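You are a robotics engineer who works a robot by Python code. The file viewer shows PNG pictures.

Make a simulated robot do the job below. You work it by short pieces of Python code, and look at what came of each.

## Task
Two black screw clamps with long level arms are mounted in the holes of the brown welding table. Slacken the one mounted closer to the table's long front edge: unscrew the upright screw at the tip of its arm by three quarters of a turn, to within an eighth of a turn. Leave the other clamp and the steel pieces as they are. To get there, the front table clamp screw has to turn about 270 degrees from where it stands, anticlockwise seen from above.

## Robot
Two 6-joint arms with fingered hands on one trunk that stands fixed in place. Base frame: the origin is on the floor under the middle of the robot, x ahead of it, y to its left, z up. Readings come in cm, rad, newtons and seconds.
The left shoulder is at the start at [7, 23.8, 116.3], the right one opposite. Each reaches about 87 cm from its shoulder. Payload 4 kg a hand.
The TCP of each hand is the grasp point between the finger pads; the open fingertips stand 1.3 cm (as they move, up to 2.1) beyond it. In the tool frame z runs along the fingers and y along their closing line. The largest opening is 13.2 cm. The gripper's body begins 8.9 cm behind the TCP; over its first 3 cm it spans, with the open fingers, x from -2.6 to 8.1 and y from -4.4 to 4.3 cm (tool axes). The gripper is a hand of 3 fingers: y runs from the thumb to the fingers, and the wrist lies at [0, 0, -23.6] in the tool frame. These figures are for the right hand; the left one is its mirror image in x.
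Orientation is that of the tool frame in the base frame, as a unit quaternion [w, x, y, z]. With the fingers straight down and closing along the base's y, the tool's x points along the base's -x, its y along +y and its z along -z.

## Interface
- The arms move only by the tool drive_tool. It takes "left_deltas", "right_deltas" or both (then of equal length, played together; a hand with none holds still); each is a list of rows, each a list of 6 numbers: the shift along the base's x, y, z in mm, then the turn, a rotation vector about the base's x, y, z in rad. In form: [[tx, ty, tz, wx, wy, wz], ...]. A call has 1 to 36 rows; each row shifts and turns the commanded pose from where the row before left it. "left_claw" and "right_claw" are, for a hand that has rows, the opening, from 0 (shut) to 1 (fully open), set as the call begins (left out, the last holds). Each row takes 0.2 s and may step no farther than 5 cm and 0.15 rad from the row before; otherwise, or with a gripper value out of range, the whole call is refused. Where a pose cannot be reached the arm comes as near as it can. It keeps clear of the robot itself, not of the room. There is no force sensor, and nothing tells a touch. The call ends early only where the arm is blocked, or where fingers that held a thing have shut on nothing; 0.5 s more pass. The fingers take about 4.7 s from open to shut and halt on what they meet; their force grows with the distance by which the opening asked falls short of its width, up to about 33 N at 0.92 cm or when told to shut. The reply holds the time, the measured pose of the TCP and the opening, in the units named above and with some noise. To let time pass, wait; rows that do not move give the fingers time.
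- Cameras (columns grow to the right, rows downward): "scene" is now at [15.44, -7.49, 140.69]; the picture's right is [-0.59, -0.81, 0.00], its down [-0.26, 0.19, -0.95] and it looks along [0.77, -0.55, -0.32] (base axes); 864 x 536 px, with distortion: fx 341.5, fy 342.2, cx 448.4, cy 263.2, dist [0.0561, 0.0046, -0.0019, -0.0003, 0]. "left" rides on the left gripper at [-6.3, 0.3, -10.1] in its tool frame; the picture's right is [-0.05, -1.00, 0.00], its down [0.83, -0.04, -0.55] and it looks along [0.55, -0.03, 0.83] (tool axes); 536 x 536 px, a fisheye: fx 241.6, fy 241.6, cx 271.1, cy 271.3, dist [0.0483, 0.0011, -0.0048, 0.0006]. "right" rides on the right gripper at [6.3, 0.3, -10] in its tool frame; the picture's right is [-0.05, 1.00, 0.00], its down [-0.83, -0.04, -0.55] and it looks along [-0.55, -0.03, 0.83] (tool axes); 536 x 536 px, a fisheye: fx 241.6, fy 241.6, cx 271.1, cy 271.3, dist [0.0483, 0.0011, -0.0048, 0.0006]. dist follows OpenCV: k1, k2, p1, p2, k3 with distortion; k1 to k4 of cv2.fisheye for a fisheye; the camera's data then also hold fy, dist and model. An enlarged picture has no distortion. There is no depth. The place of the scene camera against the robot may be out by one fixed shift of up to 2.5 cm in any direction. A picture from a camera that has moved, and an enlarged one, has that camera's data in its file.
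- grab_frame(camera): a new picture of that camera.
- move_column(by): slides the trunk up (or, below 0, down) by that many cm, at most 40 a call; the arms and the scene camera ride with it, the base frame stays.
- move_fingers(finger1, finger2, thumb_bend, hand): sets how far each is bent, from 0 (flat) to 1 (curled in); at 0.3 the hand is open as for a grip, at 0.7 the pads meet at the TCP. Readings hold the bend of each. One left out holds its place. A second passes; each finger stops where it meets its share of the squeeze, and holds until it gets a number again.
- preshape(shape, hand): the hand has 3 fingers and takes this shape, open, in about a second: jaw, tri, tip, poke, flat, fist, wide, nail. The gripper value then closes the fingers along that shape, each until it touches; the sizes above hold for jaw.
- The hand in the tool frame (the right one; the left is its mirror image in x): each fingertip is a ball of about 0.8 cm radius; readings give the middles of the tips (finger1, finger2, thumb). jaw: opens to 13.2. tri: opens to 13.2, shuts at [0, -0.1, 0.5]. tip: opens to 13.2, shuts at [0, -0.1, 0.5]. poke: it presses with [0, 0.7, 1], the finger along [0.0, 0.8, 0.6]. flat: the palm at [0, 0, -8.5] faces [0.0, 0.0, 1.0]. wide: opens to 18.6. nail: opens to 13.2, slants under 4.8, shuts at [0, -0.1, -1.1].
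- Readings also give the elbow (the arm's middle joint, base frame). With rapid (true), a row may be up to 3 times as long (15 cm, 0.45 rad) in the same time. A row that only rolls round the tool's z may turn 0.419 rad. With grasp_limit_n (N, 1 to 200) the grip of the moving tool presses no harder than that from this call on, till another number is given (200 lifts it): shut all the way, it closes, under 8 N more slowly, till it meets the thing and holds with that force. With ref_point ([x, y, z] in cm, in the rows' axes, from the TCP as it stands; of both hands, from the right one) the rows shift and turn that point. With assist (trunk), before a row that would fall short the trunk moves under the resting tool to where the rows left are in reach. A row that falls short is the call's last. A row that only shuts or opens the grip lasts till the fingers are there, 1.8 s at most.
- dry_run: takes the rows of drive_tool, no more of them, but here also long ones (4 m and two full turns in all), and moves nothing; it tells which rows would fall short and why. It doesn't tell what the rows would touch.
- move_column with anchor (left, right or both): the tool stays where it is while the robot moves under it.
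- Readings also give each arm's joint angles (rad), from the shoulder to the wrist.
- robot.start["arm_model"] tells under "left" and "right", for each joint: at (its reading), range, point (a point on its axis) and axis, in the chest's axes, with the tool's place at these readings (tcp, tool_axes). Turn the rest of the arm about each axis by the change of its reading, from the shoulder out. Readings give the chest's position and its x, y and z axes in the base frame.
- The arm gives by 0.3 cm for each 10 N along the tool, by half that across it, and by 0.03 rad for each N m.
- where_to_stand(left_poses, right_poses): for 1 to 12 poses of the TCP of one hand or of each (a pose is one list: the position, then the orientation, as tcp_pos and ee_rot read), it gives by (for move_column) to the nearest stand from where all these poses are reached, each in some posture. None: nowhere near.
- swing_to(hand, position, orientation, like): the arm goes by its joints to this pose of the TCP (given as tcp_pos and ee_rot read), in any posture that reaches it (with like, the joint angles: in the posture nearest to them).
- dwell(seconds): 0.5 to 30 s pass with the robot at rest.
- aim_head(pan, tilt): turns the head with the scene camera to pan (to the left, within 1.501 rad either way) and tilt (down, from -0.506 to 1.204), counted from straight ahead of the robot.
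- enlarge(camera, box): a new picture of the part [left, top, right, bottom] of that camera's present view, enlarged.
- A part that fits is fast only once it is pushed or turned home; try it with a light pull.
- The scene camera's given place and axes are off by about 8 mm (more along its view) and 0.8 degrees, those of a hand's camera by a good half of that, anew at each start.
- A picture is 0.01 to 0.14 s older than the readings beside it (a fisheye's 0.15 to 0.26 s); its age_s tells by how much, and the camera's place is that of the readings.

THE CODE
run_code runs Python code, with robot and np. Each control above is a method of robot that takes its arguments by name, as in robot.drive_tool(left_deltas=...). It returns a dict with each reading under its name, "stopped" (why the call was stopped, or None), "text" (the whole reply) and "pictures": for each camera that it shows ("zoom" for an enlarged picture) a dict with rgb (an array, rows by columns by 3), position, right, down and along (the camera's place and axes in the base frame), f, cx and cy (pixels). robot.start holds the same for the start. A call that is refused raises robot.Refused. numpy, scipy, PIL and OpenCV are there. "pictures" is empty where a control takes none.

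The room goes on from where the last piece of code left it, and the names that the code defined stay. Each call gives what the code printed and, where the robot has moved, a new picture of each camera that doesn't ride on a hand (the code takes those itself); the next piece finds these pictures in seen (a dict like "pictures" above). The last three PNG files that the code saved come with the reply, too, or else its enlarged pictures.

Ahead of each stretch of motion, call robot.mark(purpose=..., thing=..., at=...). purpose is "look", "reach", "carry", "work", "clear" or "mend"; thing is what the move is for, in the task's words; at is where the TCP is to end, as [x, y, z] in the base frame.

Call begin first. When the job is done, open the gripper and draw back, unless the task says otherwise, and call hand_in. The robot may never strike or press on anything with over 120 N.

Request:
begin()

```text
The code runs in /workdir/runs/start0.
t: 0.0
left_tcp_pos: [31.28, 32.6, 114.93]
left_ee_rot: [-0.001, 0.0, 1.0, 0.0]
left_finger_gap: 13.22
left_shape: jaw
left_bend: [0.3, 0.3, 0.3]
left_fingertips: [[-1.21, 7.5, 0.53], [1.21, 7.35, 0.49], [-0.03, -7.49, 0.42]]
left_joint angles: [0.333, 2.548, 0.0, 2.203, -0.569, 1.37, -1.227]
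left_elbow: [0.97, 41.71, 142.09]
right_tcp_pos: [35.57, -52.62, 125.11]
right_ee_rot: [0.0, 0.0, 1.0, 0.0]
right_finger_gap: 13.18
right_shape: jaw
right_bend: [0.3, 0.3, 0.3]
right_fingertips: [[1.26, 7.42, 0.57], [-1.17, 7.38, 0.51], [0.07, -7.51, 0.33]]
right_joint angles: [0.173, 2.325, 0.0, 1.424, -0.843, 1.843, 1.461]
right_elbow: [6.08, -46.8, 138.43]
trunk travel left (down, up): [-60.9, 33.1]
chest position: [0.15, -0.06, 116.3]
chest axes: [[1.0, 0.0, -0.0011], [0.0, 1.0, 0.0004], [0.0011, -0.0004, 1.0]]
head pan, tilt: [-0.625, 0.328]
at 0 s; pictures: scene
```

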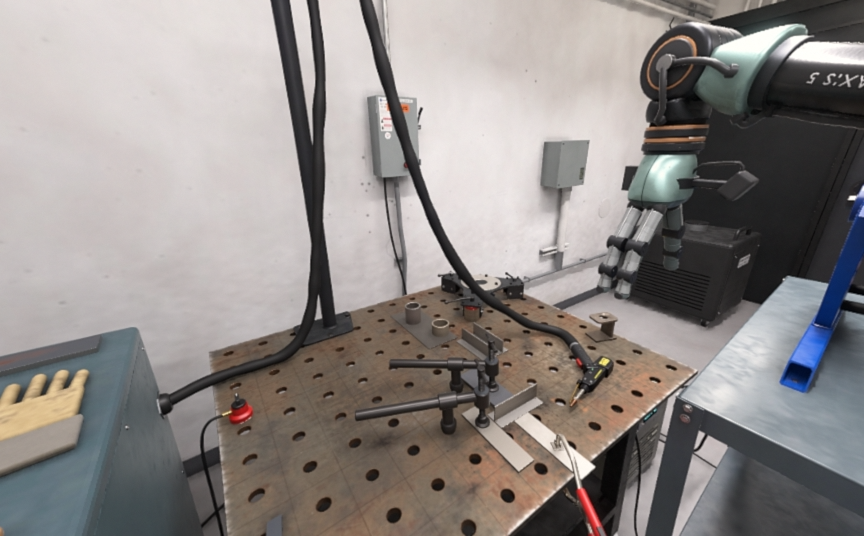

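```python
from PIL import Image
import cv2
print(robot.start.keys())
print(robot.start['arm_model'])
p=robot.start['pictures']['scene']
print({k:v for k,v in p.items() if k!='rgb'})
z=robot.enlarge(camera='scene',box=[340,310,560,480])
print(z['text'])
zp=z['pictures']['zoom']
print({k:v for k,v in zp.items() if k!='rgb'}, zp['rgb'].shape)
Image.fromarray(zp['rgb']).save('z0.png')
r=robot.grab_frame(camera='right'); R0=r['pictures']['right']; Image.fromarray(R0['rgb']).save('r0.png')
l=robot.grab_frame(camera='left'); L0=l['pictures']['left']; Image.fromarray(L0['rgb']).save('l0.png')
S0=p; Z0=zp
```

```text
dict_keys(['stopped', 'text', 't', 'left_tcp_pos', 'left_ee_rot', 'left_finger_gap', 'left_shape', 'left_bend', 'left_fingertips', 'left_joint angles', 'left_elbow', 'right_tcp_pos', 'right_ee_rot', 'right_finger_gap', 'right_shape', 'right_bend', 'right_fingertips', 'right_joint angles', 'right_elbow', 'trunk travel left (down, up)', 'chest position', 'chest axes', 'head pan, tilt', 'pictures', 'arm_model'])
{'left': {'at': [0.33301, 2.54818, 0.0, 2.20261, -0.56968, 1.37061, -1.22697], 'range': [[-1.15192, 2.96706], [-0.40143, 2.56563], [0.0, 0.0], [0.03491, 2.51327], [-2.86234, 2.86234], [-2.00713, 2.00713], [-3.00197, 3.00197]], 'point': [[6.87, 16.84, 0.04], [6.87, 23.82, 0.04], [4.25, 29.2, 7.57], [0.98, 41.76, 26.12], [11.31, 39.77, 26.59], [31.11, 32.69, 22.35], [31.11, 32.68, 16.85]], 'axis': [[0.0, -1.0, 0.0004], [0.9447, 0.0001, 0.328], [0.0, 0.0, 0.0], [0.1834, 0.8288, -0.5287], [-0.9229, 0.3304, 0.1977], [0.337, 0.9415, 0.0001], [-0.0012, 0.0003, 1.0]], 'slides': [False, False, False, False, False, False, False], 'tcp': [31.14, 32.68, -1.29], 'tool_axes': [[-1.0, 0.0, -0.0012], [0.0, 1.0, -0.0003], [0.0012, -0.0003, -1.0]]}, 'right': {'at': [0.17331, 2.3246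, 0.0, 1.42489, -0.8423, 1.8422, 1.45997], 'range': [[-1.15192, 2.96706], [-0.40143, 2.56563], [0.0, 0.0], [0.03491, 2.51327], [-2.86234, 2.86234], [-2.00713, 2.00713], [-3.00197, 3.00197]], 'point': [[6.87, -16.74, 0.06], [6.87, -23.72, 0.06], [5.73, -30.72, 6.55], [6.01, -47.07, 22.2], [14.89, -50.3, 26.84], [35.42, -52.57, 32.63], [35.43, -52.58, 27.13]], 'axis': [[0.0, -1.0, 0.0004], [-0.9848, -0.0001, -0.1735], [0.0, 0.0, 0.0], [-0.1265, 0.6848, 0.7177], [0.9571, -0.1059, 0.2697], [0.1103, 0.9939, -0.0012], [0.0015, -0.0014, -1.0]], 'slides': [False, False, False, False, False, False, False], 'tcp': [35.46, -52.61, 8.99], 'tool_axes': [[-1.0, -0.0003, -0.0015], [-0.0003, 1.0, -0.0014], [0.0015, -0.0014, -1.0]]}}
{'position': array([ 15.44,  -7.49, 140.69]), 'right': array([-5.851e-01, -8.110e-01,  3.000e-04]), 'down': array([-0.2627,  0.1892, -0.9462]), 'along': array([ 0.7672, -0.5537, -0.3237]), 'f': 341.5, 'cx': 448.4, 'cy': 263.2, 'fy': 342.2, 'dist': array([ 0.0561,  0.0046, -0.0019, -0.0003,  0.    ]), 'model': 'radial', 'age_s': 0.09}
3.24 times; it has an f, cx and cy of its own
{'position': array([ 15.44,  -7.49, 140.69]), 'right': array([-5.851e-01, -8.110e-01,  3.000e-04]), 'down': array([-0.2627,  0.1892, -0.9462]), 'along': array([ 0.7672, -0.5537, -0.3237]), 'f': 1106.7, 'cx': 426.8, 'cy': -150.7, 'age_s': 0.09} (538, 864, 3)
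at 0 s; pictures: z0.png, r0.png, l0.png
```

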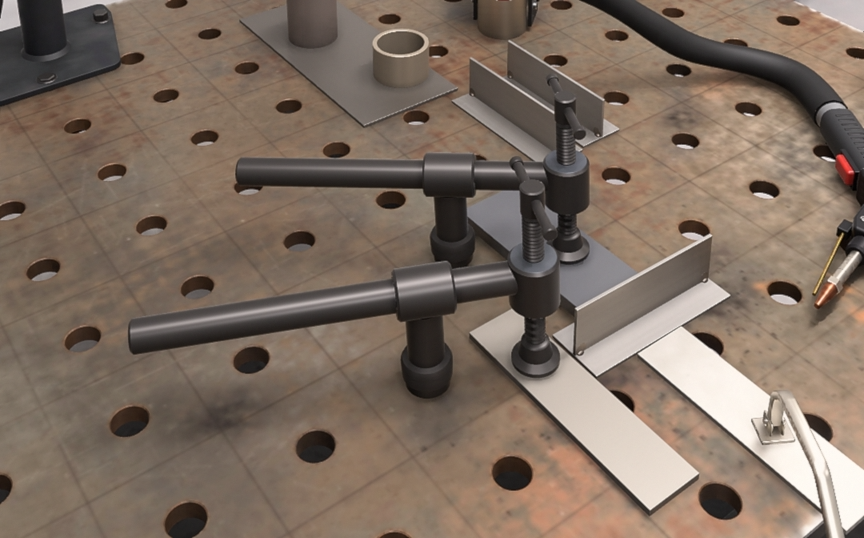

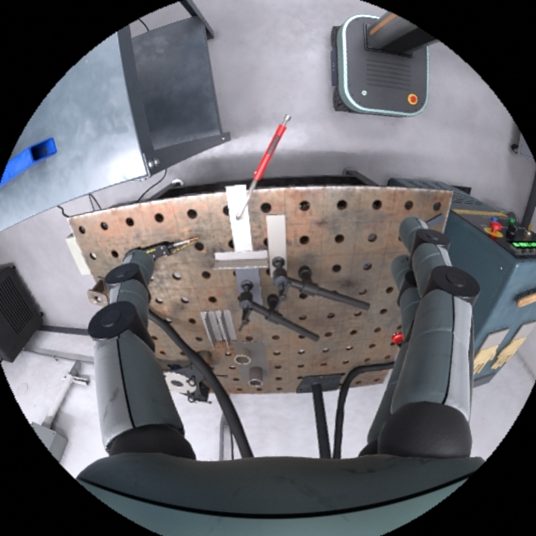

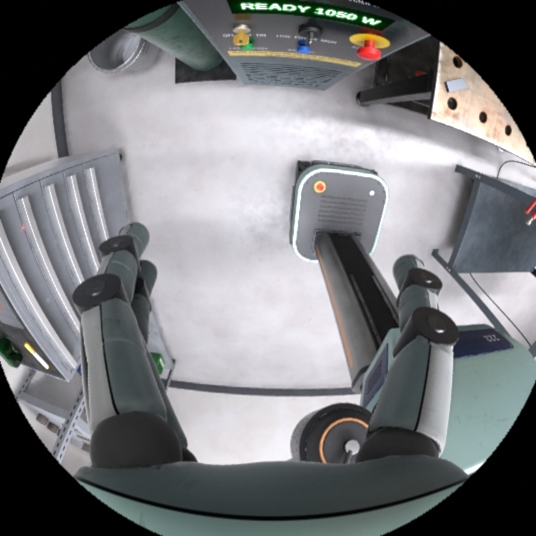

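```python
def meta(p): return {k:v for k,v in p.items() if k!='rgb'}
def enl(cam,box,name):
    z=robot.enlarge(camera=cam,box=box); p=z['pictures']['zoom']; Image.fromarray(p['rgb']).save(name); print(name,z['text'],meta(p),p['rgb'].shape); return p
Z1=enl('scene',[440,345,530,435],'z1.png')
ZR1=enl('right',[235,240,325,330],'zr1.png')
ZR2=enl('right',[170,170,410,410],'zr2.png')
print(meta(R0))
```

```text
z1.png 6.09 times; it has an f, cx and cy of its own {'position': array([ 15.44,  -7.49, 140.69]), 'right': array([-5.851e-01, -8.110e-01,  3.000e-04]), 'down': array([-0.2627,  0.1892, -0.9462]), 'along': array([ 0.7672, -0.5537, -0.3237]), 'f': 2081.1, 'cx': 210.2, 'cy': -495.6, 'age_s': 0.09} (538, 864, 3)
zr1.png 5.79 times; it has an f, cx and cy of its own {'position': array([ 29.58, -52.16, 135.11]), 'right': array([5.090e-02, 9.987e-01, 7.000e-04]), 'down': array([ 0.8307, -0.0427,  0.5551]), 'along': array([ 0.5544, -0.0276, -0.8318]), 'f': 1397.8, 'cx': 214.0, 'cy': 185.1, 'age_s': 0.236} (536, 536, 3)
zr2.png 1.84 times; it has an f, cx and cy of its own {'position': array([ 29.58, -52.16, 135.11]), 'right': array([5.090e-02, 9.987e-01, 7.000e-04]), 'down': array([ 0.8307, -0.0427,  0.5551]), 'along': array([ 0.5544, -0.0276, -0.8318]), 'f': 445.4, 'cx': 218.2, 'cy': 218.8, 'age_s': 0.236} (536, 536, 3)
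{'position': array([ 29.58, -52.16, 135.11]), 'right': array([5.090e-02, 9.987e-01, 7.000e-04]), 'down': array([ 0.8307, -0.0427,  0.5551]), 'along': array([ 0.5544, -0.0276, -0.8318]), 'f': 241.6, 'cx': 271.1, 'cy': 271.3, 'fy': 241.6, 'dist': array([ 0.0483,  0.0011, -0.0048,  0.0006]), 'model': 'fisheye', 'age_s': 0.236}
at 0 s; pictures: z1.png, zr1.png, zr2.png
```

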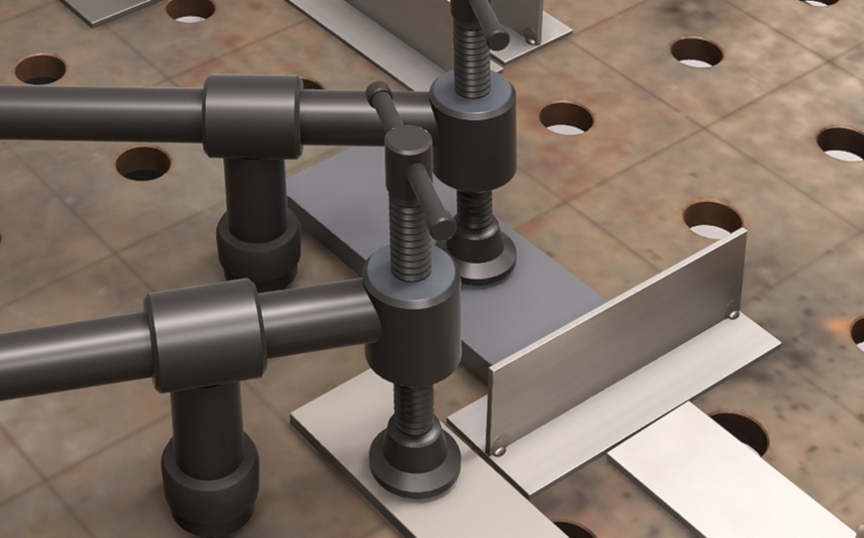

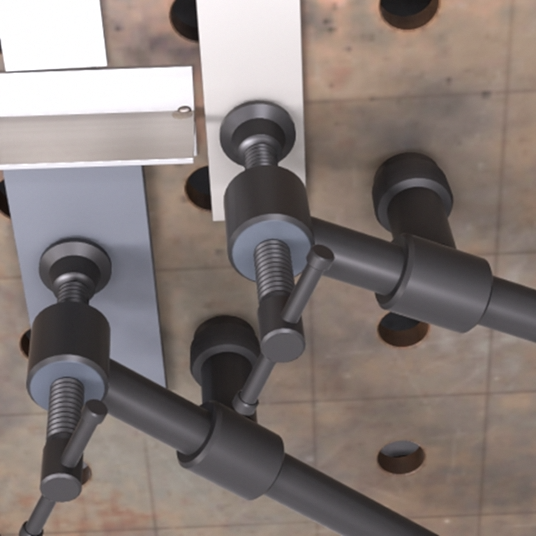

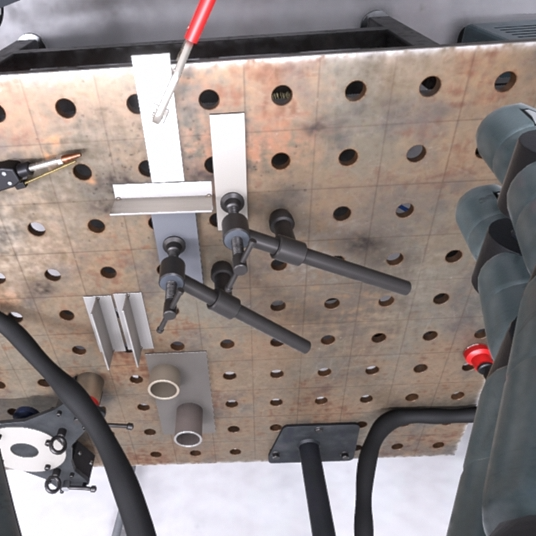

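```python
def ray(p,u,v):
    fx=p['f']; fy=p.get('fy',fx)
    if p.get('model')=='fisheye':
        K=np.array([[fx,0,p['cx']],[0,fy,p['cy']],[0,0,1]])
        xy=cv2.fisheye.undistortPoints(np.array([[[u,v]]],float),K,np.array(p['dist'],float))[0,0]
    elif p.get('model')=='radial':
        K=np.array([[fx,0,p['cx']],[0,fy,p['cy']],[0,0,1]])
        xy=cv2.undistortPoints(np.array([[[u,v]]],float),K,np.array(p['dist'],float))[0,0]
    else: xy=np.array([(u-p['cx'])/fx,(v-p['cy'])/fy])
    d=xy[0]*np.array(p['right'])+xy[1]*np.array(p['down'])+np.array(p['along'])
    return np.array(p['position'],float),d/np.linalg.norm(d)
def tri(*rs):
    A=np.zeros((3,3));b=np.zeros(3)
    for o,d in rs:
        M=np.eye(3)-np.outer(d,d);A+=M;b+=M@o
    X=np.linalg.solve(A,b)
    return X,[round(float(np.linalg.norm(np.cross(X-o,d))),2) for o,d in rs]
def atz(p,u,v,z):
    o,d=ray(p,u,v); return o+d*(z-o[2])/d[2]
def proj(p,X):
    X=np.array(X,float)-p['position']; c=np.array([X@p['right'],X@p['down'],X@p['along']])
    fx=p['f']; fy=p.get('fy',fx)
    K=np.array([[fx,0,p['cx']],[0,fy,p['cy']],[0,0,1]])
    if p.get('model')=='fisheye':
        return cv2.fisheye.projectPoints(c.reshape(1,1,3),np.zeros(3),np.zeros(3),K,np.array(p['dist'],float))[0].ravel()
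    if p.get('model')=='radial':
        return cv2.projectPoints(c.reshape(1,1,3),np.zeros(3),np.zeros(3),K,np.array(p['dist'],float))[0].ravel()
    return np.array([fx*c[0]/c[2]+p['cx'],fy*c[1]/c[2]+p['cy']])
np.set_printoptions(precision=2,suppress=True)
pts={'headtop':((408,138),(283,346)),'near end':((442,227),(321,257)),'far end':((378,94),(246,405)),'foot':((415,463),(257,133)),
'nut top':((411,276),(270,250)),'foot2':((479,257),(75,268)),'near end2':((497,38),(95,410)),'nut2':((472,92),(67,386)),'tack':((499,451),(184,110)),
'plate corner':((291,415),(308,218)),'angle top':((490,369),(193,160))}
for k,(a,b) in pts.items():
    print(k,tri(ray(Z1,*a),ray(ZR1,*b)))
print('headtop2',tri(ray(Z0,565,97),ray(ZR1,61,488)))
print('armend',tri(ray(Z0,131,337),ray(ZR2,409,288)))
print('armend2',tri(ray(Z0,238,172),ray(ZR2,308,347)))
```

```text
headtop (array([ 64.03, -51.31,  94.08]), [0.33, 0.33])
near end (array([ 60.5 , -49.8 ,  93.14]), [0.39, 0.39])
far end (array([ 67.53, -52.84,  93.42]), [0.36, 0.36])
foot (array([ 63.69, -51.92,  79.02]), [0.37, 0.37])
nut top (array([ 63.98, -51.61,  87.87]), [0.38, 0.38])
foot2 (array([ 70.02, -61.05,  80.42]), [0.44, 0.44])
near end2 (array([ 67.24, -58.83,  93.74]), [0.32, 0.32])
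nut2 (array([ 70.5 , -60.75,  88.6 ]), [0.31, 0.31])
tack (array([ 62.49, -55.28,  78.67]), [0.37, 0.37])
plate corner (array([ 68.63, -49.6 ,  79.  ]), [0.43, 0.43])
angle top (array([ 62.72, -54.82,  82.72]), [0.33, 0.33])
headtop2 (array([ 70.66, -60.48,  94.56]), [0.32, 0.32])
armend (array([ 75.74, -26.31,  85.85]), [0.34, 0.34])
armend2 (array([ 87.93, -40.43,  86.01]), [0.25, 0.25])
at 0 s; pictures: none, as the robot has not moved
```

```python
from scipy.spatial.transform import Rotation as Rot
from scipy.optimize import least_squares
M=robot.start['arm_model']['right']
def fk(q,chest=np.array([0.15,-0.06,116.3]),allp=False):
    R=np.eye(3);t=np.zeros(3);P=[]
    for i in range(7):
        a=np.array(M['axis'][i]);p=np.array(M['point'][i])
        P.append(R@p+t+chest)
        if np.linalg.norm(a)<.5: continue
        Ri=Rot.from_rotvec(a/np.linalg.norm(a)*(q[i]-M['at'][i])).as_matrix()
        t=R@(p-Ri@p)+t;R=R@Ri
    X=R@np.array(M['tcp'])+t+chest; Rt=R@np.array(M['tool_axes']).T
    return (X,Rt,np.array(P)) if allp else (X,Rt)
Rdown=np.diag([-1.,1,-1])
def Ryaw(deg): return Rot.from_euler('z',deg,degrees=True).as_matrix()@Rdown
def quat(R):
    x,y,z,w=Rot.from_matrix(R).as_quat(); return [w,x,y,z]
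def q2R(q): return Rot.from_quat([q[1],q[2],q[3],q[0]]).as_matrix()
idx=[0,1,3,4,5,6]
def ik(X,R,q0,chest=np.array([0.15,-0.06,116.3])):
    lo=np.array(M['range'])[idx,0];hi=np.array(M['range'])[idx,1]
    def f(v):
        q=np.zeros(7);q[idx]=v;x,r=fk(q,chest)
        return np.r_[x-X,20*Rot.from_matrix(r@R.T).as_rotvec()]
    s=least_squares(f,np.clip(np.array(q0)[idx],lo+1e-4,hi-1e-4),bounds=(lo,hi));q=np.zeros(7);q[idx]=s.x
    return q,np.linalg.norm(s.fun)
for X in ([64,-51.4,93.4],[64,-51.4,98],[64,-51.4,102],[63.5,-51.4,93.4],[64.5,-51.4,93.4],[60,-51.4,104]):
    q,e=ik(np.array(X),Ryaw(-23.4),M['at']);print(X,q,round(e,3),fk(q,allp=True)[2][3])
print(robot.where_to_stand(right_poses=[[64,-51.4,93.4]+quat(Ryaw(-23.4)),[64,-51.4,99]+quat(Ryaw(-23.4))])['text'])
d=np.array([64,-51.4,99])-np.array(robot.start['right_tcp_pos'])
rows=[list(d*10)+[0,0,np.radians(-23.4)],[0,0,-56,0,0,0]]+[[0,0,0,0,0,np.radians(15)]]*18
print(robot.dry_run(right_deltas=rows)['text'])
# hose
ZS2=enl('scene',[330,0,660,400],'zs2.png')
```

```text
[64, -51.4, 93.4] [-1.06  2.57  0.    0.87 -0.19  1.07  1.54] 3.325 [ 31.91 -41.22 126.96]
[64, -51.4, 98] [-0.98  2.57  0.    0.87 -0.22  1.15  1.56] 3.463 [ 30.98 -41.22 128.93]
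[64, -51.4, 102] [-0.91  2.57  0.    0.85 -0.24  1.21  1.57] 3.768 [ 30.11 -41.22 130.45]
[63.5, -51.4, 93.4] [-1.05  2.57  0.    0.89 -0.21  1.07  1.55] 3.03 [ 31.83 -41.22 127.15]
[64.5, -51.4, 93.4] [-1.07  2.57  0.    0.86 -0.18  1.07  1.53] 3.622 [ 32.   -41.22 126.76]
[60, -51.4, 104] [-0.81  2.57  0.    0.95 -0.35  1.27  1.63] 1.684 [ 28.58 -41.22 132.71]
by: None
right hand would fall short: row 1, 2, 3, 4, 5, 6, 7, 8, 9, 10, 11, 12, 13, 14, 15, 16, 17, 18, 19, 20 (row 1: joint 2 at its end (1 is at the shoulder); short by 9.8 cm and 0.105 rad; another posture of the arm reaches the last pose; with assist the robot looks for a place from which the rows are in reach)
right fingertips at the last pose, as now bent (base frame): [[71.3, -53.3, 93.0], [70.3, -55.5, 93.0], [57.1, -48.5, 93.1]]
zs2.png 1.38 times; it has an f, cx and cy of its own {'position': array([ 15.44,  -7.49, 140.69]), 'right': array([-0.59, -0.81,  0.  ]), 'down': array([-0.26,  0.19, -0.95]), 'along': array([ 0.77, -0.55, -0.32]), 'f': 472.3, 'cx': 370.0, 'cy': 350.1, 'age_s': 0.09} (538, 864, 3)
at 0 s; pictures: scene, zs2.png
```

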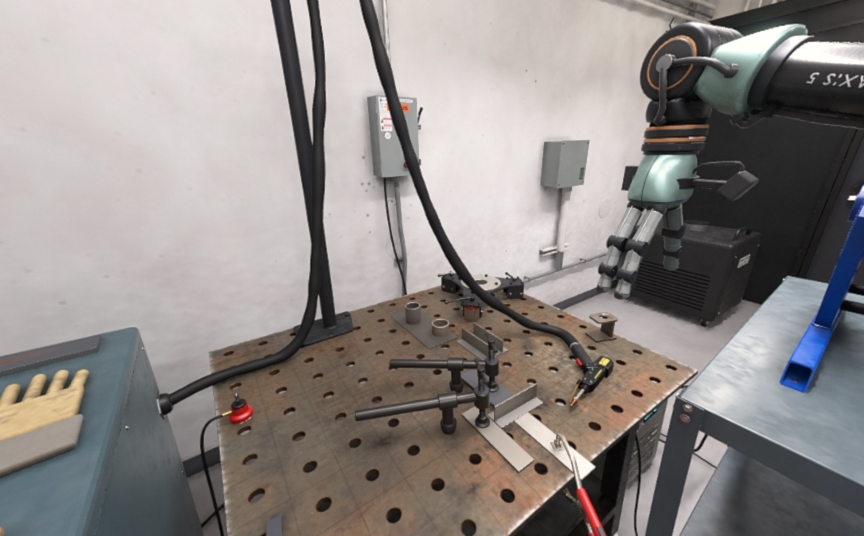

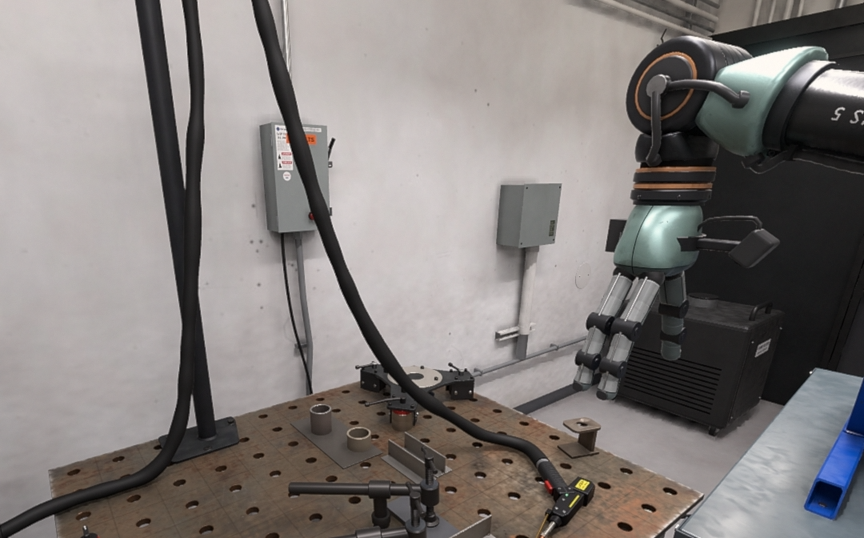

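```python
rng=np.random.default_rng(0)
lo=np.array(M['range'])[:,0];hi=np.array(M['range'])[:,1]
def allik(X,R,chest=np.array([0.15,-0.06,116.3]),n=60,tol=0.6):
    S=[]
    for i in range(n):
        q,e=ik(np.array(X,float),R,rng.uniform(lo,hi),chest)
        if e<tol and not any(np.abs(q-s).max()<0.05 for s,_ in S): S.append((q,e))
    return sorted(S,key=lambda s:s[1])
for X in ([64,-51.4,93.4],[64,-51.4,99],[60,-49.7,103]):
    print(X)
    for q,e in allik(X,Ryaw(-23.4)): print('  ',q,round(e,3),'elbow',fk(q,allp=True)[2][3])
```

```text
[64, -51.4, 93.4]
   [ 1.33  0.46  0.    0.45  0.11 -1.81 -1.59] 0.0 elbow [ 35.58 -38.12 112.53]
   [ 1.56  0.45  0.    0.03  0.   -1.61 -1.61] 0.237 elbow [ 35.88 -37.77 119.14]
[64, -51.4, 99]
   [ 1.48  0.46  0.    0.36  0.04 -1.85 -1.61] 0.0 elbow [ 35.93 -37.93 116.74]
   [ 1.66  0.45  0.    0.03 -0.04 -1.69 -1.61] 0.039 elbow [ 35.5  -37.7  121.95]
[60, -49.7, 103]
at 0 s; pictures: none, as the robot has not moved
```

```python
for z in (93.4,96,99):
    for yaw in (-23.4,66.6,156.6,246.6):
        print(z,yaw,robot.where_to_stand(right_poses=[[64,-51.4,z]+quat(Ryaw(yaw))])['text'])
def Rlean(yaw,lean,head):
    # fingers lean toward heading 'head'
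    h=np.radians(head); ax=np.array([np.sin(h),-np.cos(h),0])
    return Rot.from_rotvec(ax*np.radians(lean)).as_matrix()@Ryaw(yaw)
print(Rlean(0,10,0)[:,2])
for dz in (-10,-5,0,5):
  for head in (-25,0,25,50):
    for lean in np.arange(4,25,1.):
        q,e=ik(np.array([64,-51.4,93.2]),Rlean(-23.4,lean,head),M['at'],np.array([0.15,-0.06,116.3+dz]))
        if e<0.02: print(dz,head,lean,q);break
qa=np.array(M['at']);qb=np.array([1.48,0.46,0,0.36,0.04,-1.85,1.53])
for s in np.linspace(0,1,11):
    X,R,P=fk(qa+(qb-qa)*s,allp=True);print(round(s,1),X,R[:,2],'wrist',P[5],'elbow',P[3])
```

```text
93.4 -23.4 by: None
93.4 66.6 by: None
93.4 156.6 by: None
93.4 246.6 by: None
96 -23.4 by: None
96 66.6 by: None
96 156.6 by: None
96 246.6 by: None
99 -23.4 by: None
99 66.6 by: None
99 156.6 by: None
99 246.6 by: None
[ 0.17  0.   -0.98]
-10 0 17.0 [-0.78  2.56  0.    1.06 -0.32  0.96  1.64]
-10 25 15.0 [-0.9   2.56  0.    0.85 -0.15  1.16  1.53]
-10 50 17.0 [-1.06  2.56  0.    0.57  0.02  1.39  1.45]
-5 -25 23.0 [-0.77  2.56  0.    1.3  -0.65  0.66  1.92]
-5 0 15.0 [-0.88  2.56  0.    1.05 -0.29  0.91  1.62]
-5 25 13.0 [-0.98  2.57  0.    0.86 -0.14  1.09  1.52]
-5 50 15.0 [-1.11  2.56  0.    0.64  0.02  1.28  1.44]
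0 -25 22.0 [-0.87  2.56  0.    1.29 -0.61  0.58  1.91]
0 0 14.0 [-0.98  2.57  0.    1.04 -0.25  0.84  1.6 ]
0 25 13.0 [-1.07  2.56  0.    0.88 -0.1   1.    1.49]
5 -25 24.0 [-0.97  2.56  0.    1.31 -0.67  0.43  1.98]
5 0 15.0 [-1.08  2.56  0.    1.04 -0.19  0.73  1.55]
5 25 15.0 [-1.15  2.55  0.    0.9  -0.01  0.88  1.42]
0.0 [ 35.61 -52.67 125.29] [ 0. -0. -1.] wrist [ 35.57 -52.63 148.93] elbow [  6.16 -47.13 138.5 ]
0.1 [ 44.27 -55.03 128.97] [ 0.54  0.21 -0.81] wrist [ 31.38 -59.88 148.18] elbow [  4.7  -50.8  133.71]
0.2 [ 49.63 -60.31 136.86] [ 0.9   0.26 -0.35] wrist [ 28.34 -66.41 145.15] elbow [  4.7  -53.52 128.45]
0.3 [ 50.35 -69.49 144.16] [0.98 0.09 0.16] wrist [ 27.13 -71.73 140.37] elbow [  6.22 -55.22 123.21]
0.4 [ 47.99 -81.13 146.11] [ 0.84 -0.24  0.49] wrist [ 28.14 -75.41 134.61] elbow [  9.14 -55.83 118.5 ]
0.5 [ 45.81 -91.76 140.54] [ 0.61 -0.62  0.5 ] wrist [ 31.47 -77.09 128.79] elbow [ 13.23 -55.32 114.74]
0.6 [ 46.67 -97.42 128.83] [ 0.42 -0.88  0.21] wrist [ 36.83 -76.52 123.78] elbow [ 18.09 -53.72 112.25]
0.7 [ 51.26 -95.34 115.05] [ 0.32 -0.92 -0.22] wrist [ 43.65 -73.59 120.34] elbow [ 23.28 -51.09 111.25]
0.8 [ 57.71 -85.19 103.8 ] [ 0.28 -0.71 -0.64] wrist [ 51.07 -68.31 118.96] elbow [ 28.29 -47.5  111.77]
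0.9 [ 62.81 -69.3   98.2 ] [ 0.2  -0.36 -0.91] wrist [ 58.15 -60.88 119.79] elbow [ 32.63 -43.1  113.7 ]
1.0 [ 63.91 -51.62  98.96] [-0. -0. -1.] wrist [ 63.92 -51.59 122.6 ] elbow [ 35.89 -38.02 116.78]
at 0 s; pictures: scene
```

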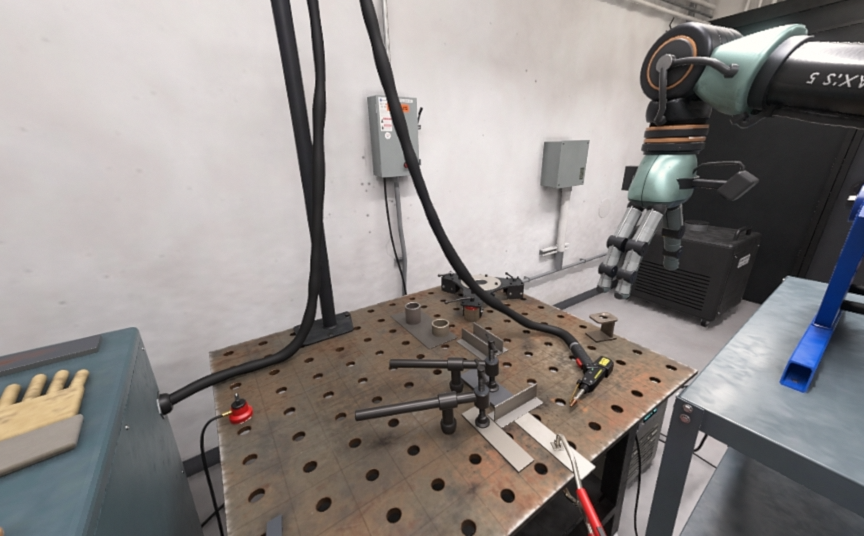

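```python
hs=[(368,0),(380,55),(395,110),(412,165),(432,215),(452,258),(478,290),(510,313),(545,328)]
hr=np.array([(0,322),(30,352),(62,385),(92,420),(115,460),(130,500),(140,535)],float)
hr2=np.array([(152,316),(175,338),(198,362),(217,388),(231,415),(241,440),(247,457)],float)
def dens(a,n=300):
    t=np.linspace(0,len(a)-1,n);return np.c_[np.interp(t,range(len(a)),a[:,0]),np.interp(t,range(len(a)),a[:,1])]
for a in hs:
    best=min((tri(ray(S0,*a),ray(R0,*b)) for b in dens(hr2)),key=lambda t:t[1][0]);print(a,best)
print('cart corner',tri(ray(S0,680,398),ray(R0,143,176)))
print('blue end',tri(ray(S0,797,366),ray(R0,52,147)))
print('table corner',tri(ray(S0,697,372),ray(R0,69,218)))
print('table front',atz(R0,453,192,78.3),atz(R0,69,218,78.3),atz(R0,270,187,78.3),'back',atz(S0,210,352,78.3))
```

```text
(368, 0) (array([ 20.8 , -26.19, 148.31]), [15.09, 15.09])
(380, 55) (array([ 21.78, -26.99, 147.17]), [15.13, 15.13])
(395, 110) (array([ 72.83, -48.73, 136.15]), [14.31, 14.31])
(412, 165) (array([ 94.99, -57.94, 127.96]), [8.77, 8.77])
(432, 215) (array([ 98.76, -61.94, 120.14]), [1.42, 1.42])
(452, 258) (array([ 94.85, -66.15, 108.61]), [0.02, 0.02])
(478, 290) (array([ 91.03, -73.65,  97.5 ]), [0.01, 0.01])
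(510, 313) (array([ 86.69, -84.29,  87.98]), [0.03, 0.03])
(545, 328) (array([ 79.28, -93.28,  83.12]), [0.28, 0.28])
cart corner (array([ 34.69, -75.13,  94.87]), [0.42, 0.42])
blue end (array([ 24.59, -87.16, 103.13]), [1.28, 1.28])
table corner (array([  43.73, -114.13,   78.97]), [0.9, 0.9])
table front [43.65 -2.37 78.3 ] [  44.77 -114.59   78.3 ] [ 43.55 -53.09  78.3 ] back [136.99  -2.65  78.3 ]
at 0 s; pictures: none, as the robot has not moved
```

```python
for lean in (1,2,3,4,5,6,8,10):
    R=Rlean(156.6,lean,-26)
    q,e=ik(np.array([64,-51.4,93.2]),R,[1.2,0.46,0,0.7,0.1,-1.8,1.55])
    print(lean,robot.where_to_stand(right_poses=[[64,-51.4,93.2]+quat(R)])['text'],robot.where_to_stand(right_poses=[[64,-51.4,93.2]+quat(R),list(np.array([64,-51.4,93.2])-5*R[:,2])+quat(R)])['text'],q,round(e,3))
def swingstat(qa,qb,show=False):
    A=fk(qa)[0];B=fk(qb)[0];dev=0;zmin=1e9;ymin=0;L=0;prev=A
    for s in np.linspace(0,1,21):
        X,R,P=fk(qa+(qb-qa)*s,allp=True)
        t=np.clip((X-A)@(B-A)/((B-A)@(B-A)),0,1);dev=max(dev,np.linalg.norm(X-A-t*(B-A)));zmin=min(zmin,X[2]);ymin=min(ymin,P[5][1],X[1]);L+=np.linalg.norm(X-prev);prev=X
        if show and round(s*20)%2==0: print(round(s,1),X,R[:,2],'wrist',P[5],'elbow',P[3])
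    return round(dev,1),round(zmin,1),round(ymin,1),round(L,1)
print('unflipped')
for X,lean in (([50,-44,106],5),([54,-46,104],10),([58,-48.5,104],20),([61,-50,102],25)):
    q,e=ik(np.array(X,float),Rlean(-23.4,lean,-26),[0.9,0.6,0,1.3,-2.7,1.9,1.55]);print(X,lean,q,round(e,2),swingstat(qa,q))
print('flipped')
for X,lean in (([58,-48.5,108],35),([58,-48.5,112],50),([60,-49,116],60),([60,-49,122],70),([62,-50,110],60),([55,-48,115],60),([62,-55,118],70)):
    q,e=ik(np.array(X,float),Rlean(156.6,lean,-26),[0.9,0.6,0,1.3,0.3,-1.5,1.55]);print(X,lean,q,round(e,2),swingstat(qa,q))
```

```text
1 by: None by: None [ 1.28  0.47  0.    0.54  0.13 -1.83  1.56] 0.0
2 by: None by: None [ 1.24  0.47  0.    0.6   0.15 -1.84  1.57] 0.0
3 by: None by: None [ 1.21  0.48  0.    0.66  0.17 -1.85  1.58] 0.0
4 by: None by: None [ 1.18  0.48  0.    0.71  0.18 -1.86  1.59] 0.0
5 by: None by: None [ 1.15  0.49  0.    0.76  0.2  -1.87  1.6 ] 0.0
6 by: None by: None [ 1.13  0.49  0.    0.81  0.21 -1.87  1.61] 0.0
8 by: 0.0 by: 0.0 [ 1.08  0.5   0.    0.88  0.24 -1.87  1.63] 0.0
10 by: 0.0 by: 0.0 [ 1.04  0.51  0.    0.96  0.26 -1.87  1.65] 0.0
unflipped
[50, -44, 106] 5 [ 0.62  1.11  0.    1.89 -1.86  2.01  2.32] 5.43 (np.float64(8.4), np.float64(104.5), np.float64(-56.4), np.float64(32.0))
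[54, -46, 104] 10 [ 0.68  0.93  0.    1.77 -2.14  2.01  2.14] 4.71 (np.float64(10.5), np.float64(102.5), np.float64(-58.3), np.float64(38.0))
[58, -48.5, 104] 20 [ 0.81  0.75  0.    1.63 -2.51  2.01  1.93] 2.34 (np.float64(13.4), np.float64(102.4), np.float64(-61.5), np.float64(44.5))
[61, -50, 102] 25 [ 0.87  0.63  0.    1.51 -2.73  1.98  1.82] 0.0 (np.float64(15.4), np.float64(100.9), np.float64(-63.9), np.float64(49.9))
flipped
[58, -48.5, 108] 35 [ 0.82  0.74  0.    1.79  0.52 -2.01  1.95] 0.13 (np.float64(29.4), np.float64(108.0), np.float64(-67.5), np.float64(89.5))
[58, -48.5, 112] 50 [ 0.72  0.85  0.    1.97  0.52 -1.83  2.06] 0.0 (np.float64(26.6), np.float64(112.0), np.float64(-60.7), np.float64(78.3))
[60, -49, 116] 60 [ 0.75  0.82  0.    1.98  0.41 -1.72  2.03] 0.0 (np.float64(24.4), np.float64(116.0), np.float64(-59.3), np.float64(73.3))
[60, -49, 122] 70 [ 0.81  0.82  0.    2.02  0.35 -1.65  2.01] 0.0 (np.float64(21.7), np.float64(122.0), np.float64(-57.4), np.float64(68.9))
[62, -50, 110] 60 [ 0.59  0.83  0.    1.94  0.38 -1.54  2.08] 0.0 (np.float64(23.3), np.float64(110.0), np.float64(-58.5), np.float64(71.0))
[55, -48, 115] 60 [ 0.55  1.16  0.    2.17  0.66 -1.63  2.34] 0.0 (np.float64(24.5), np.float64(115.0), np.float64(-54.0), np.float64(68.6))
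[62, -55, 118] 70 [ 0.64  1.03  0.    1.89  0.48 -1.35  2.1 ] 0.0 (np.float64(21.9), np.float64(118.0), np.float64(-60.1), np.float64(67.6))
at 0 s; pictures: scene
```

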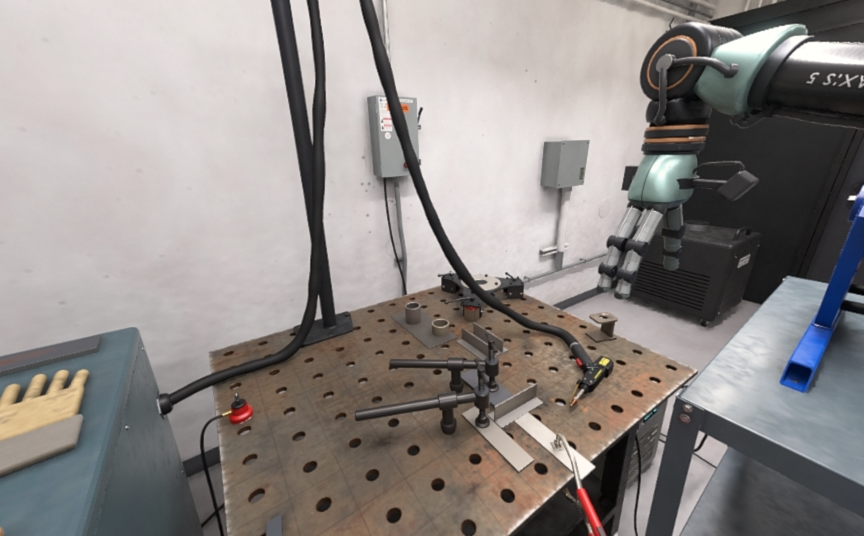

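```python
def C(dz): return np.array([0.15,-0.06,116.3+dz])
for dz in (0,5,10,15,20):
  for head in (-116,-90,-60,-26,10,40,64):
    for lean in np.arange(2,14,.5):
        q,e=ik(np.array([64,-51.4,93.2]),Rlean(-23.4,lean,head),[1.1,0.5,0,0.8,-2.8,1.8,1.55],C(dz))
        if e<0.02 and q[4]>-2.84 and q[3]>0.45: print(dz,head,lean,q);break
print('flipped via')
res=[]
for i in range(4000):
    q=np.array([rng.uniform(0.3,1.2),rng.uniform(0.5,1.3),0,rng.uniform(0.8,2.1),rng.uniform(-0.5,0.8),rng.uniform(-1.9,-0.4),1.55])
    X,R,P=fk(q,allp=True)
    if X[2]<106 or X[0]>72 or X[1]<-62: continue
    st=swingstat(qa,q)
    if st[0]<18.5: res.append((st[3]+np.linalg.norm(X-[64,-51.4,100]),st,q,X,R[:,2]))
res.sort(key=lambda r:r[0])
for r in res[:6]: print(r)
```

```text
0 10 7.5 [ 1.12  0.53  0.    0.81 -2.83  1.86  1.62]
0 40 7.0 [ 1.21  0.52  0.    0.65 -2.84  1.84  1.58]
5 -26 12.5 [ 0.9   0.52  0.    1.02 -2.84  1.76  1.68]
5 10 6.0 [ 1.07  0.51  0.    0.73 -2.84  1.77  1.61]
5 40 6.0 [ 1.15  0.51  0.    0.6  -2.84  1.75  1.57]
10 -26 12.0 [ 0.85  0.5   0.    0.95 -2.84  1.65  1.68]
10 10 6.0 [ 1.02  0.5   0.    0.66 -2.83  1.65  1.59]
10 40 6.0 [ 1.11  0.5   0.    0.5  -2.83  1.62  1.55]
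15 -26 13.0 [ 0.79  0.49  0.    0.89 -2.84  1.52  1.68]
15 10 6.5 [ 1.01  0.48  0.    0.54 -2.83  1.5   1.57]
15 40 12.0 [ 1.03  0.52  0.    0.46 -2.69  1.47  1.5 ]
20 10 10.0 [ 0.95  0.48  0.    0.47 -2.77  1.33  1.54]
flipped via
(np.float64(56.739228832960805), (np.float64(7.5), np.float64(110.7), np.float64(-59.5), np.float64(44.3)), array([ 0.33,  0.67,  0.  ,  1.73, -0.36, -0.41,  1.55]), array([ 69.61, -48.45, 110.7 ]), array([ 0.94, -0.25,  0.23]))
(np.float64(57.226276264368636), (np.float64(9.4), np.float64(106.8), np.float64(-61.2), np.float64(47.4)), array([ 0.36,  0.68,  0.  ,  1.58, -0.44, -0.44,  1.55]), array([ 70.43, -54.43, 106.78]), array([ 0.91, -0.38,  0.15]))
(np.float64(60.64116447423902), (np.float64(10.0), np.float64(113.0), np.float64(-60.1), np.float64(46.0)), array([ 0.39,  0.76,  0.  ,  1.66, -0.45, -0.57,  1.55]), array([ 68.44, -56.59, 112.95]), array([ 0.87, -0.45,  0.21]))
(np.float64(60.70629454207533), (np.float64(5.2), np.float64(118.0), np.float64(-57.5), np.float64(39.9)), array([ 0.33,  0.8 ,  0.  ,  1.89, -0.47, -0.43,  1.55]), array([ 66.03, -46.17, 120.04]), array([ 0.9 , -0.18,  0.39]))
(np.float64(62.50233000722902), (np.float64(5.9), np.float64(119.0), np.float64(-56.8), np.float64(40.7)), array([ 0.32,  0.87,  0.  ,  1.94, -0.22, -0.45,  1.55]), array([ 65.65, -44.42, 120.59]), array([ 0.93, -0.11,  0.34]))
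(np.float64(62.64235135302451), (np.float64(8.3), np.float64(118.6), np.float64(-57.3), np.float64(43.6)), array([ 0.35,  0.83,  0.  ,  1.9 , -0.23, -0.6 ,  1.55]), array([ 66.33, -48.33, 118.65]), array([ 0.93, -0.27,  0.26]))
at 0 s; pictures: none, as the robot has not moved
```

```python
obst=np.array([[64,-51.4,94.1],[60.5,-49.8,93.6],[67.5,-52.8,93.9],[70.6,-60.5,94.6],[67.2,-58.8,94.3],[74,-62.2,94.3]])
tips=np.array([[1.2,7.4,.5],[-1.2,7.4,.5],[0,-7.5,.4]])
def clr(qa,qb):
    m=1e9;zm=1e9
    for s in np.linspace(0,1,41):
        X,R=fk(qa+(qb-qa)*s);T=X+tips@R.T
        m=min(m,np.linalg.norm(T[:,None]-obst[None],axis=2).min());zm=min(zm,T[:,2].min())
    return round(float(m),1),round(float(zm),1)
for X in ([63,-52,101],[63,-52,103],[62,-53,102],[62,-52,104],[60,-52,102]):
  for head in (0,20,40):
    for lean in np.arange(4,30,1.):
        q,e=ik(np.array(X,float),Rlean(-23.4,lean,head),[1.1,0.5,0,0.8,-2.8,1.8,1.55])
        if e<0.02 and q[4]>-2.80 and q[3]>0.6 and q[5]<1.96: print(X,head,lean,q,[float(v) for v in swingstat(qa,q)],clr(qa,q));break
```

```text
[63, -52, 101] 0 17.0 [ 1.06  0.62  0.    1.12 -2.67  1.95  1.7 ] [17.1, 100.3, -67.7, 54.5] (6.9, 98.9)
[63, -52, 101] 20 17.0 [ 1.12  0.64  0.    1.   -2.61  1.95  1.68] [17.5, 100.4, -69.5, 55.4] (7.7, 98.4)
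[63, -52, 101] 40 18.0 [ 1.21  0.63  0.    0.83 -2.59  1.96  1.64] [18.8, 100.4, -72.1, 57.9] (8.0, 97.7)
[63, -52, 103] 0 20.0 [ 1.06  0.64  0.    1.17 -2.63  1.95  1.73] [16.5, 102.1, -67.0, 52.6] (8.8, 100.6)
[63, -52, 103] 20 20.0 [ 1.13  0.66  0.    1.04 -2.55  1.95  1.71] [16.9, 102.3, -69.0, 53.5] (9.4, 100.0)
[63, -52, 103] 40 22.0 [ 1.22  0.66  0.    0.85 -2.5   1.96  1.66] [18.1, 102.3, -71.9, 55.9] (8.9, 99.3)
[62, -53, 102] 0 19.0 [ 1.03  0.67  0.    1.18 -2.6   1.95  1.72] [16.0, 101.5, -66.9, 51.4] (8.1, 100.1)
[62, -53, 102] 20 19.0 [ 1.09  0.69  0.    1.06 -2.53  1.96  1.7 ] [16.4, 101.6, -68.9, 52.3] (9.0, 99.5)
[62, -53, 102] 40 22.0 [ 1.17  0.7   0.    0.89 -2.46  1.95  1.66] [17.3, 101.7, -71.5, 54.1] (9.1, 98.7)
[62, -52, 104] 0 23.0 [ 1.01  0.7   0.    1.28 -2.54  1.95  1.78] [15.1, 103.2, -65.5, 49.1] (9.9, 101.7)
[62, -52, 104] 20 23.0 [ 1.07  0.72  0.    1.14 -2.44  1.95  1.76] [15.4, 103.4, -67.6, 49.7] (10.6, 101.1)
[62, -52, 104] 40 27.0 [ 1.14  0.73  0.    0.96 -2.33  1.95  1.72] [16.0, 103.6, -70.5, 51.0] (9.8, 100.2)
[60, -52, 102] 0 21.0 [ 0.92  0.74  0.    1.36 -2.47  1.96  1.82] [14.0, 101.8, -64.4, 46.9] (8.7, 100.3)
[60, -52, 102] 20 22.0 [ 0.95  0.77  0.    1.25 -2.34  1.95  1.82] [13.8, 101.9, -66.0, 46.7] (9.7, 99.6)
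[60, -52, 102] 40 26.0 [ 1.01  0.79  0.    1.1  -2.22  1.95  1.78] [14.1, 102.0, -68.6, 47.4] (10.3, 98.7)
at 0 s; pictures: none, as the robot has not moved
```

```python
Xp=np.array([62,-52,102.]);Rp=Rlean(-23.4,19,5)
q,e=ik(Xp,Rp,[1.1,0.5,0,0.8,-2.8,1.8,1.55]);print(q,e,swingstat(qa,q),clr(qa,q))
robot.mark(purpose='reach',thing='front table clamp screw',at=[64,-51.4,93.0])
r=robot.swing_to(hand='right',position=[float(v) for v in Xp],orientation=[float(v) for v in quat(Rp)],like=[float(v) for v in q])
print(r['text'])
R1=robot.grab_frame(camera='right')['pictures']['right'];Image.fromarray(R1['rgb']).save('r1.png')
u,v=proj(R1,[64,-51.4,92]);print(u,v)
ZR3=enl('right',[int(u-70),int(v-70),int(u+70),int(v+70)],'zr3.png')
```

```text
[ 1.03  0.67  0.    1.19 -2.57  1.96  1.74] 4.020159739264712e-11 (np.float64(15.9), np.float64(101.4), np.float64(-66.8), np.float64(51.4)) (8.3, 99.9)
t: 4.8
left_tcp_pos: [31.29, 32.64, 114.93]
left_ee_rot: [-0.001, 0.0, 1.0, 0.0]
left_finger_gap: 13.22
left_shape: jaw
left_bend: [0.3, 0.3, 0.3]
left_fingertips: [[-1.21, 7.5, 0.53], [1.21, 7.35, 0.49], [-0.03, -7.49, 0.42]]
left_joint angles: [0.337, 2.545, 0.0, 2.204, -0.572, 1.375, -1.225]
left_elbow: [0.95, 41.69, 142.06]
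right_tcp_pos: [62.08, -52.02, 101.83]
right_ee_rot: [0.157, 0.2, 0.966, 0.046]
right_finger_gap: 13.18
right_shape: jaw
right_bend: [0.3, 0.3, 0.3]
right_fingertips: [[1.26, 7.42, 0.57], [-1.17, 7.38, 0.51], [0.07, -7.51, 0.33]]
right_joint angles: [1.033, 0.674, 0.0, 1.196, -2.571, 1.97, 1.745]
right_elbow: [30.01, -43.9, 105.86]
trunk travel left (down, up): [-60.9, 33.1]
chest position: [0.23, -0.04, 116.31]
chest axes: [[1.0, 0.0, -0.0021], [0.0, 1.0, 0.0003], [0.0021, -0.0003, 1.0]]
head pan, tilt: [-0.625, 0.328]
264.99294522873527 187.92485094741284
zr3.png 3.21 times; it has an f, cx and cy of its own {'position': array([ 53.51, -49.28, 109.72]), 'right': array([0.42, 0.89, 0.17]), 'down': array([ 0.53, -0.39,  0.75]), 'along': array([ 0.74, -0.22, -0.64]), 'f': 776.4, 'cx': 296.0, 'cy': 581.8, 'age_s': 0.223} (536, 536, 3)
at 5 s; pictures: scene, r1.png, zr3.png
```

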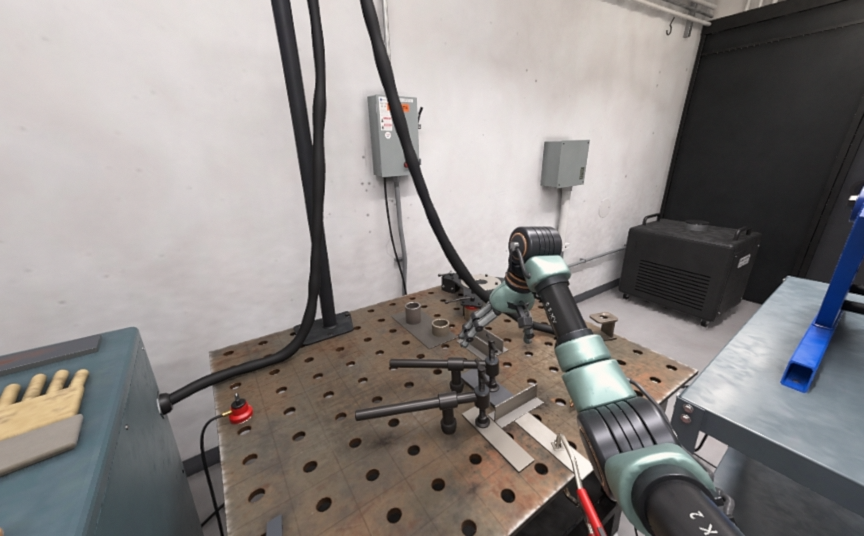

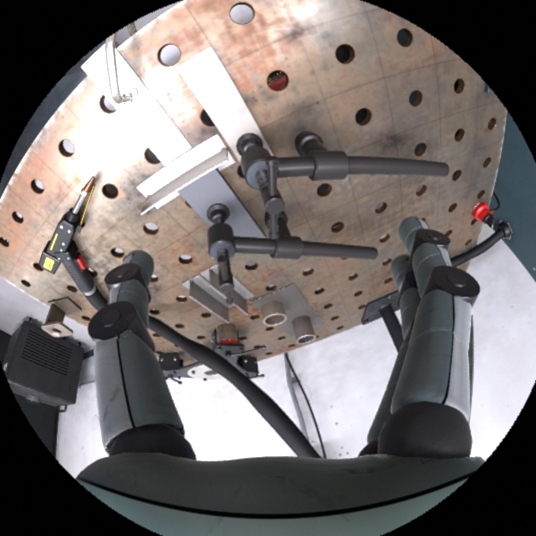

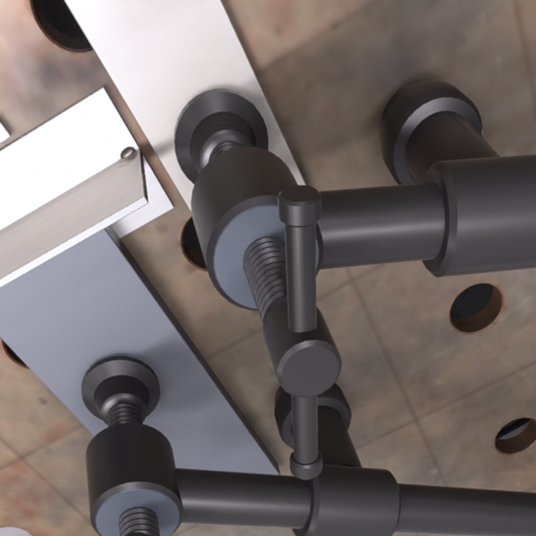

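```python
rs1=r
ZR3=enl('right',[194,117,334,257],'zr3.png')
P3={'headtop':((408,138),(283,346),(309,368)),'near end':((440,223),(321,258),(299,205)),'far end':((378,94),(246,405),(306,465)),'foot':((415,463),(257,133),(222,138)),
'nut top':((411,276),(270,250),(266,256)),'foot2':((479,257),(75,268),(121,390)),'nut2':((472,92),(67,386),(136,515)),'tack':((499,451),(184,110),(128,154))}
for k,(a,b,c) in P3.items():
    print(k,tri(ray(Z1,*a),ray(ZR1,*b),ray(ZR3,*c)),tri(ray(ZR1,*b),ray(ZR3,*c)),tri(ray(Z1,*a),ray(ZR3,*c)))
Z3=enl('scene',[445,300,555,400],'z3.png')
def tipsw(r): return np.array(r['right_tcp_pos'])+np.array(r['right_fingertips'])@q2R(r['right_ee_rot']).T
def overlay(p,pts,name,rad=0.8,s=1):
    im=cv2.resize(np.ascontiguousarray(p['rgb']),None,fx=s,fy=s,interpolation=cv2.INTER_CUBIC)
    for X in pts:
        d=X-p['position'];d/=np.linalg.norm(d);a=np.cross(d,[0,0,1]);a/=np.linalg.norm(a);b=np.cross(d,a)
        c=np.array([proj(p,X+rad*(a*np.cos(t)+b*np.sin(t))) for t in np.linspace(0,6.283,30)])
        cv2.polylines(im,[np.round((c+.5)*s-.5).astype(np.int32)],True,(0,255,0),1)
    Image.fromarray(im).save(name)
overlay(Z3,tipsw(rs1),'z3.png')
R1=robot.grab_frame(camera='right')['pictures']['right']
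overlay(R1,tipsw(rs1),'r1.png',s=2)
```

```text
zr3.png 3.21 times; it has an f, cx and cy of its own {'position': array([ 53.51, -49.28, 109.72]), 'right': array([0.42, 0.89, 0.17]), 'down': array([ 0.53, -0.39,  0.75]), 'along': array([ 0.74, -0.22, -0.64]), 'f': 776.4, 'cx': 296.0, 'cy': 581.8, 'age_s': 0.223} (536, 536, 3)
headtop (array([ 64.24, -51.28,  94.1 ]), [0.51, 0.15, 0.36]) (array([ 65.29, -51.27,  93.14]), [0.05, 0.05]) (array([ 64.21, -51.3 ,  94.02]), [0.43, 0.43])
near end (array([ 61.05, -49.88,  92.99]), [0.6, 0.18, 0.48]) (array([ 62.14, -49.75,  91.73]), [0.12, 0.12]) (array([ 61.18, -50.05,  92.73]), [0.53, 0.53])
far end (array([ 67.6 , -52.75,  93.52]), [0.49, 0.24, 0.28]) (array([ 68.71, -52.81,  92.64]), [0.01, 0.01]) (array([ 67.35, -52.64,  93.6 ]), [0.38, 0.38])
foot (array([ 64.31, -51.98,  78.59]), [0.7, 0.15, 0.59]) (array([ 65.54, -51.89,  76.76]), [0.06, 0.06]) (array([ 64.41, -52.14,  78.33]), [0.64, 0.64])
nut top (array([ 64.44, -51.63,  87.69]), [0.66, 0.14, 0.53]) (array([ 65.77, -51.58,  86.14]), [0.07, 0.07]) (array([ 64.51, -51.74,  87.49]), [0.59, 0.59])
foot2 (array([ 70.57, -61.  ,  80.14]), [0.79, 0.16, 0.7]) (array([ 72.48, -61.45,  77.92]), [0.04, 0.04]) (array([ 70.36, -60.84,  80.3 ]), [0.74, 0.74])
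nut2 (array([ 70.73, -60.55,  88.52]), [0.53, 0.27, 0.55]) (array([ 72.68, -61.11,  86.57]), [0.03, 0.03]) (array([ 69.51, -59.55,  89.69]), [0.46, 0.46])
tack (array([ 63.26, -55.42,  78.03]), [0.75, 0.17, 0.66]) (array([ 64.45, -55.46,  76.17]), [0.12, 0.12]) (array([ 63.43, -55.67,  77.65]), [0.69, 0.69])
z3.png 5.43 times; it has an f, cx and cy of its own {'position': array([ 15.58,  -7.47, 140.67]), 'right': array([-0.59, -0.81,  0.  ]), 'down': array([-0.26,  0.19, -0.95]), 'along': array([ 0.77, -0.55, -0.32]), 'f': 1852.9, 'cx': 153.4, 'cy': -198.5, 'age_s': 0.11} (538, 864, 3)
at 5 s; pictures: zr3.png, z3.png, r1.png
```

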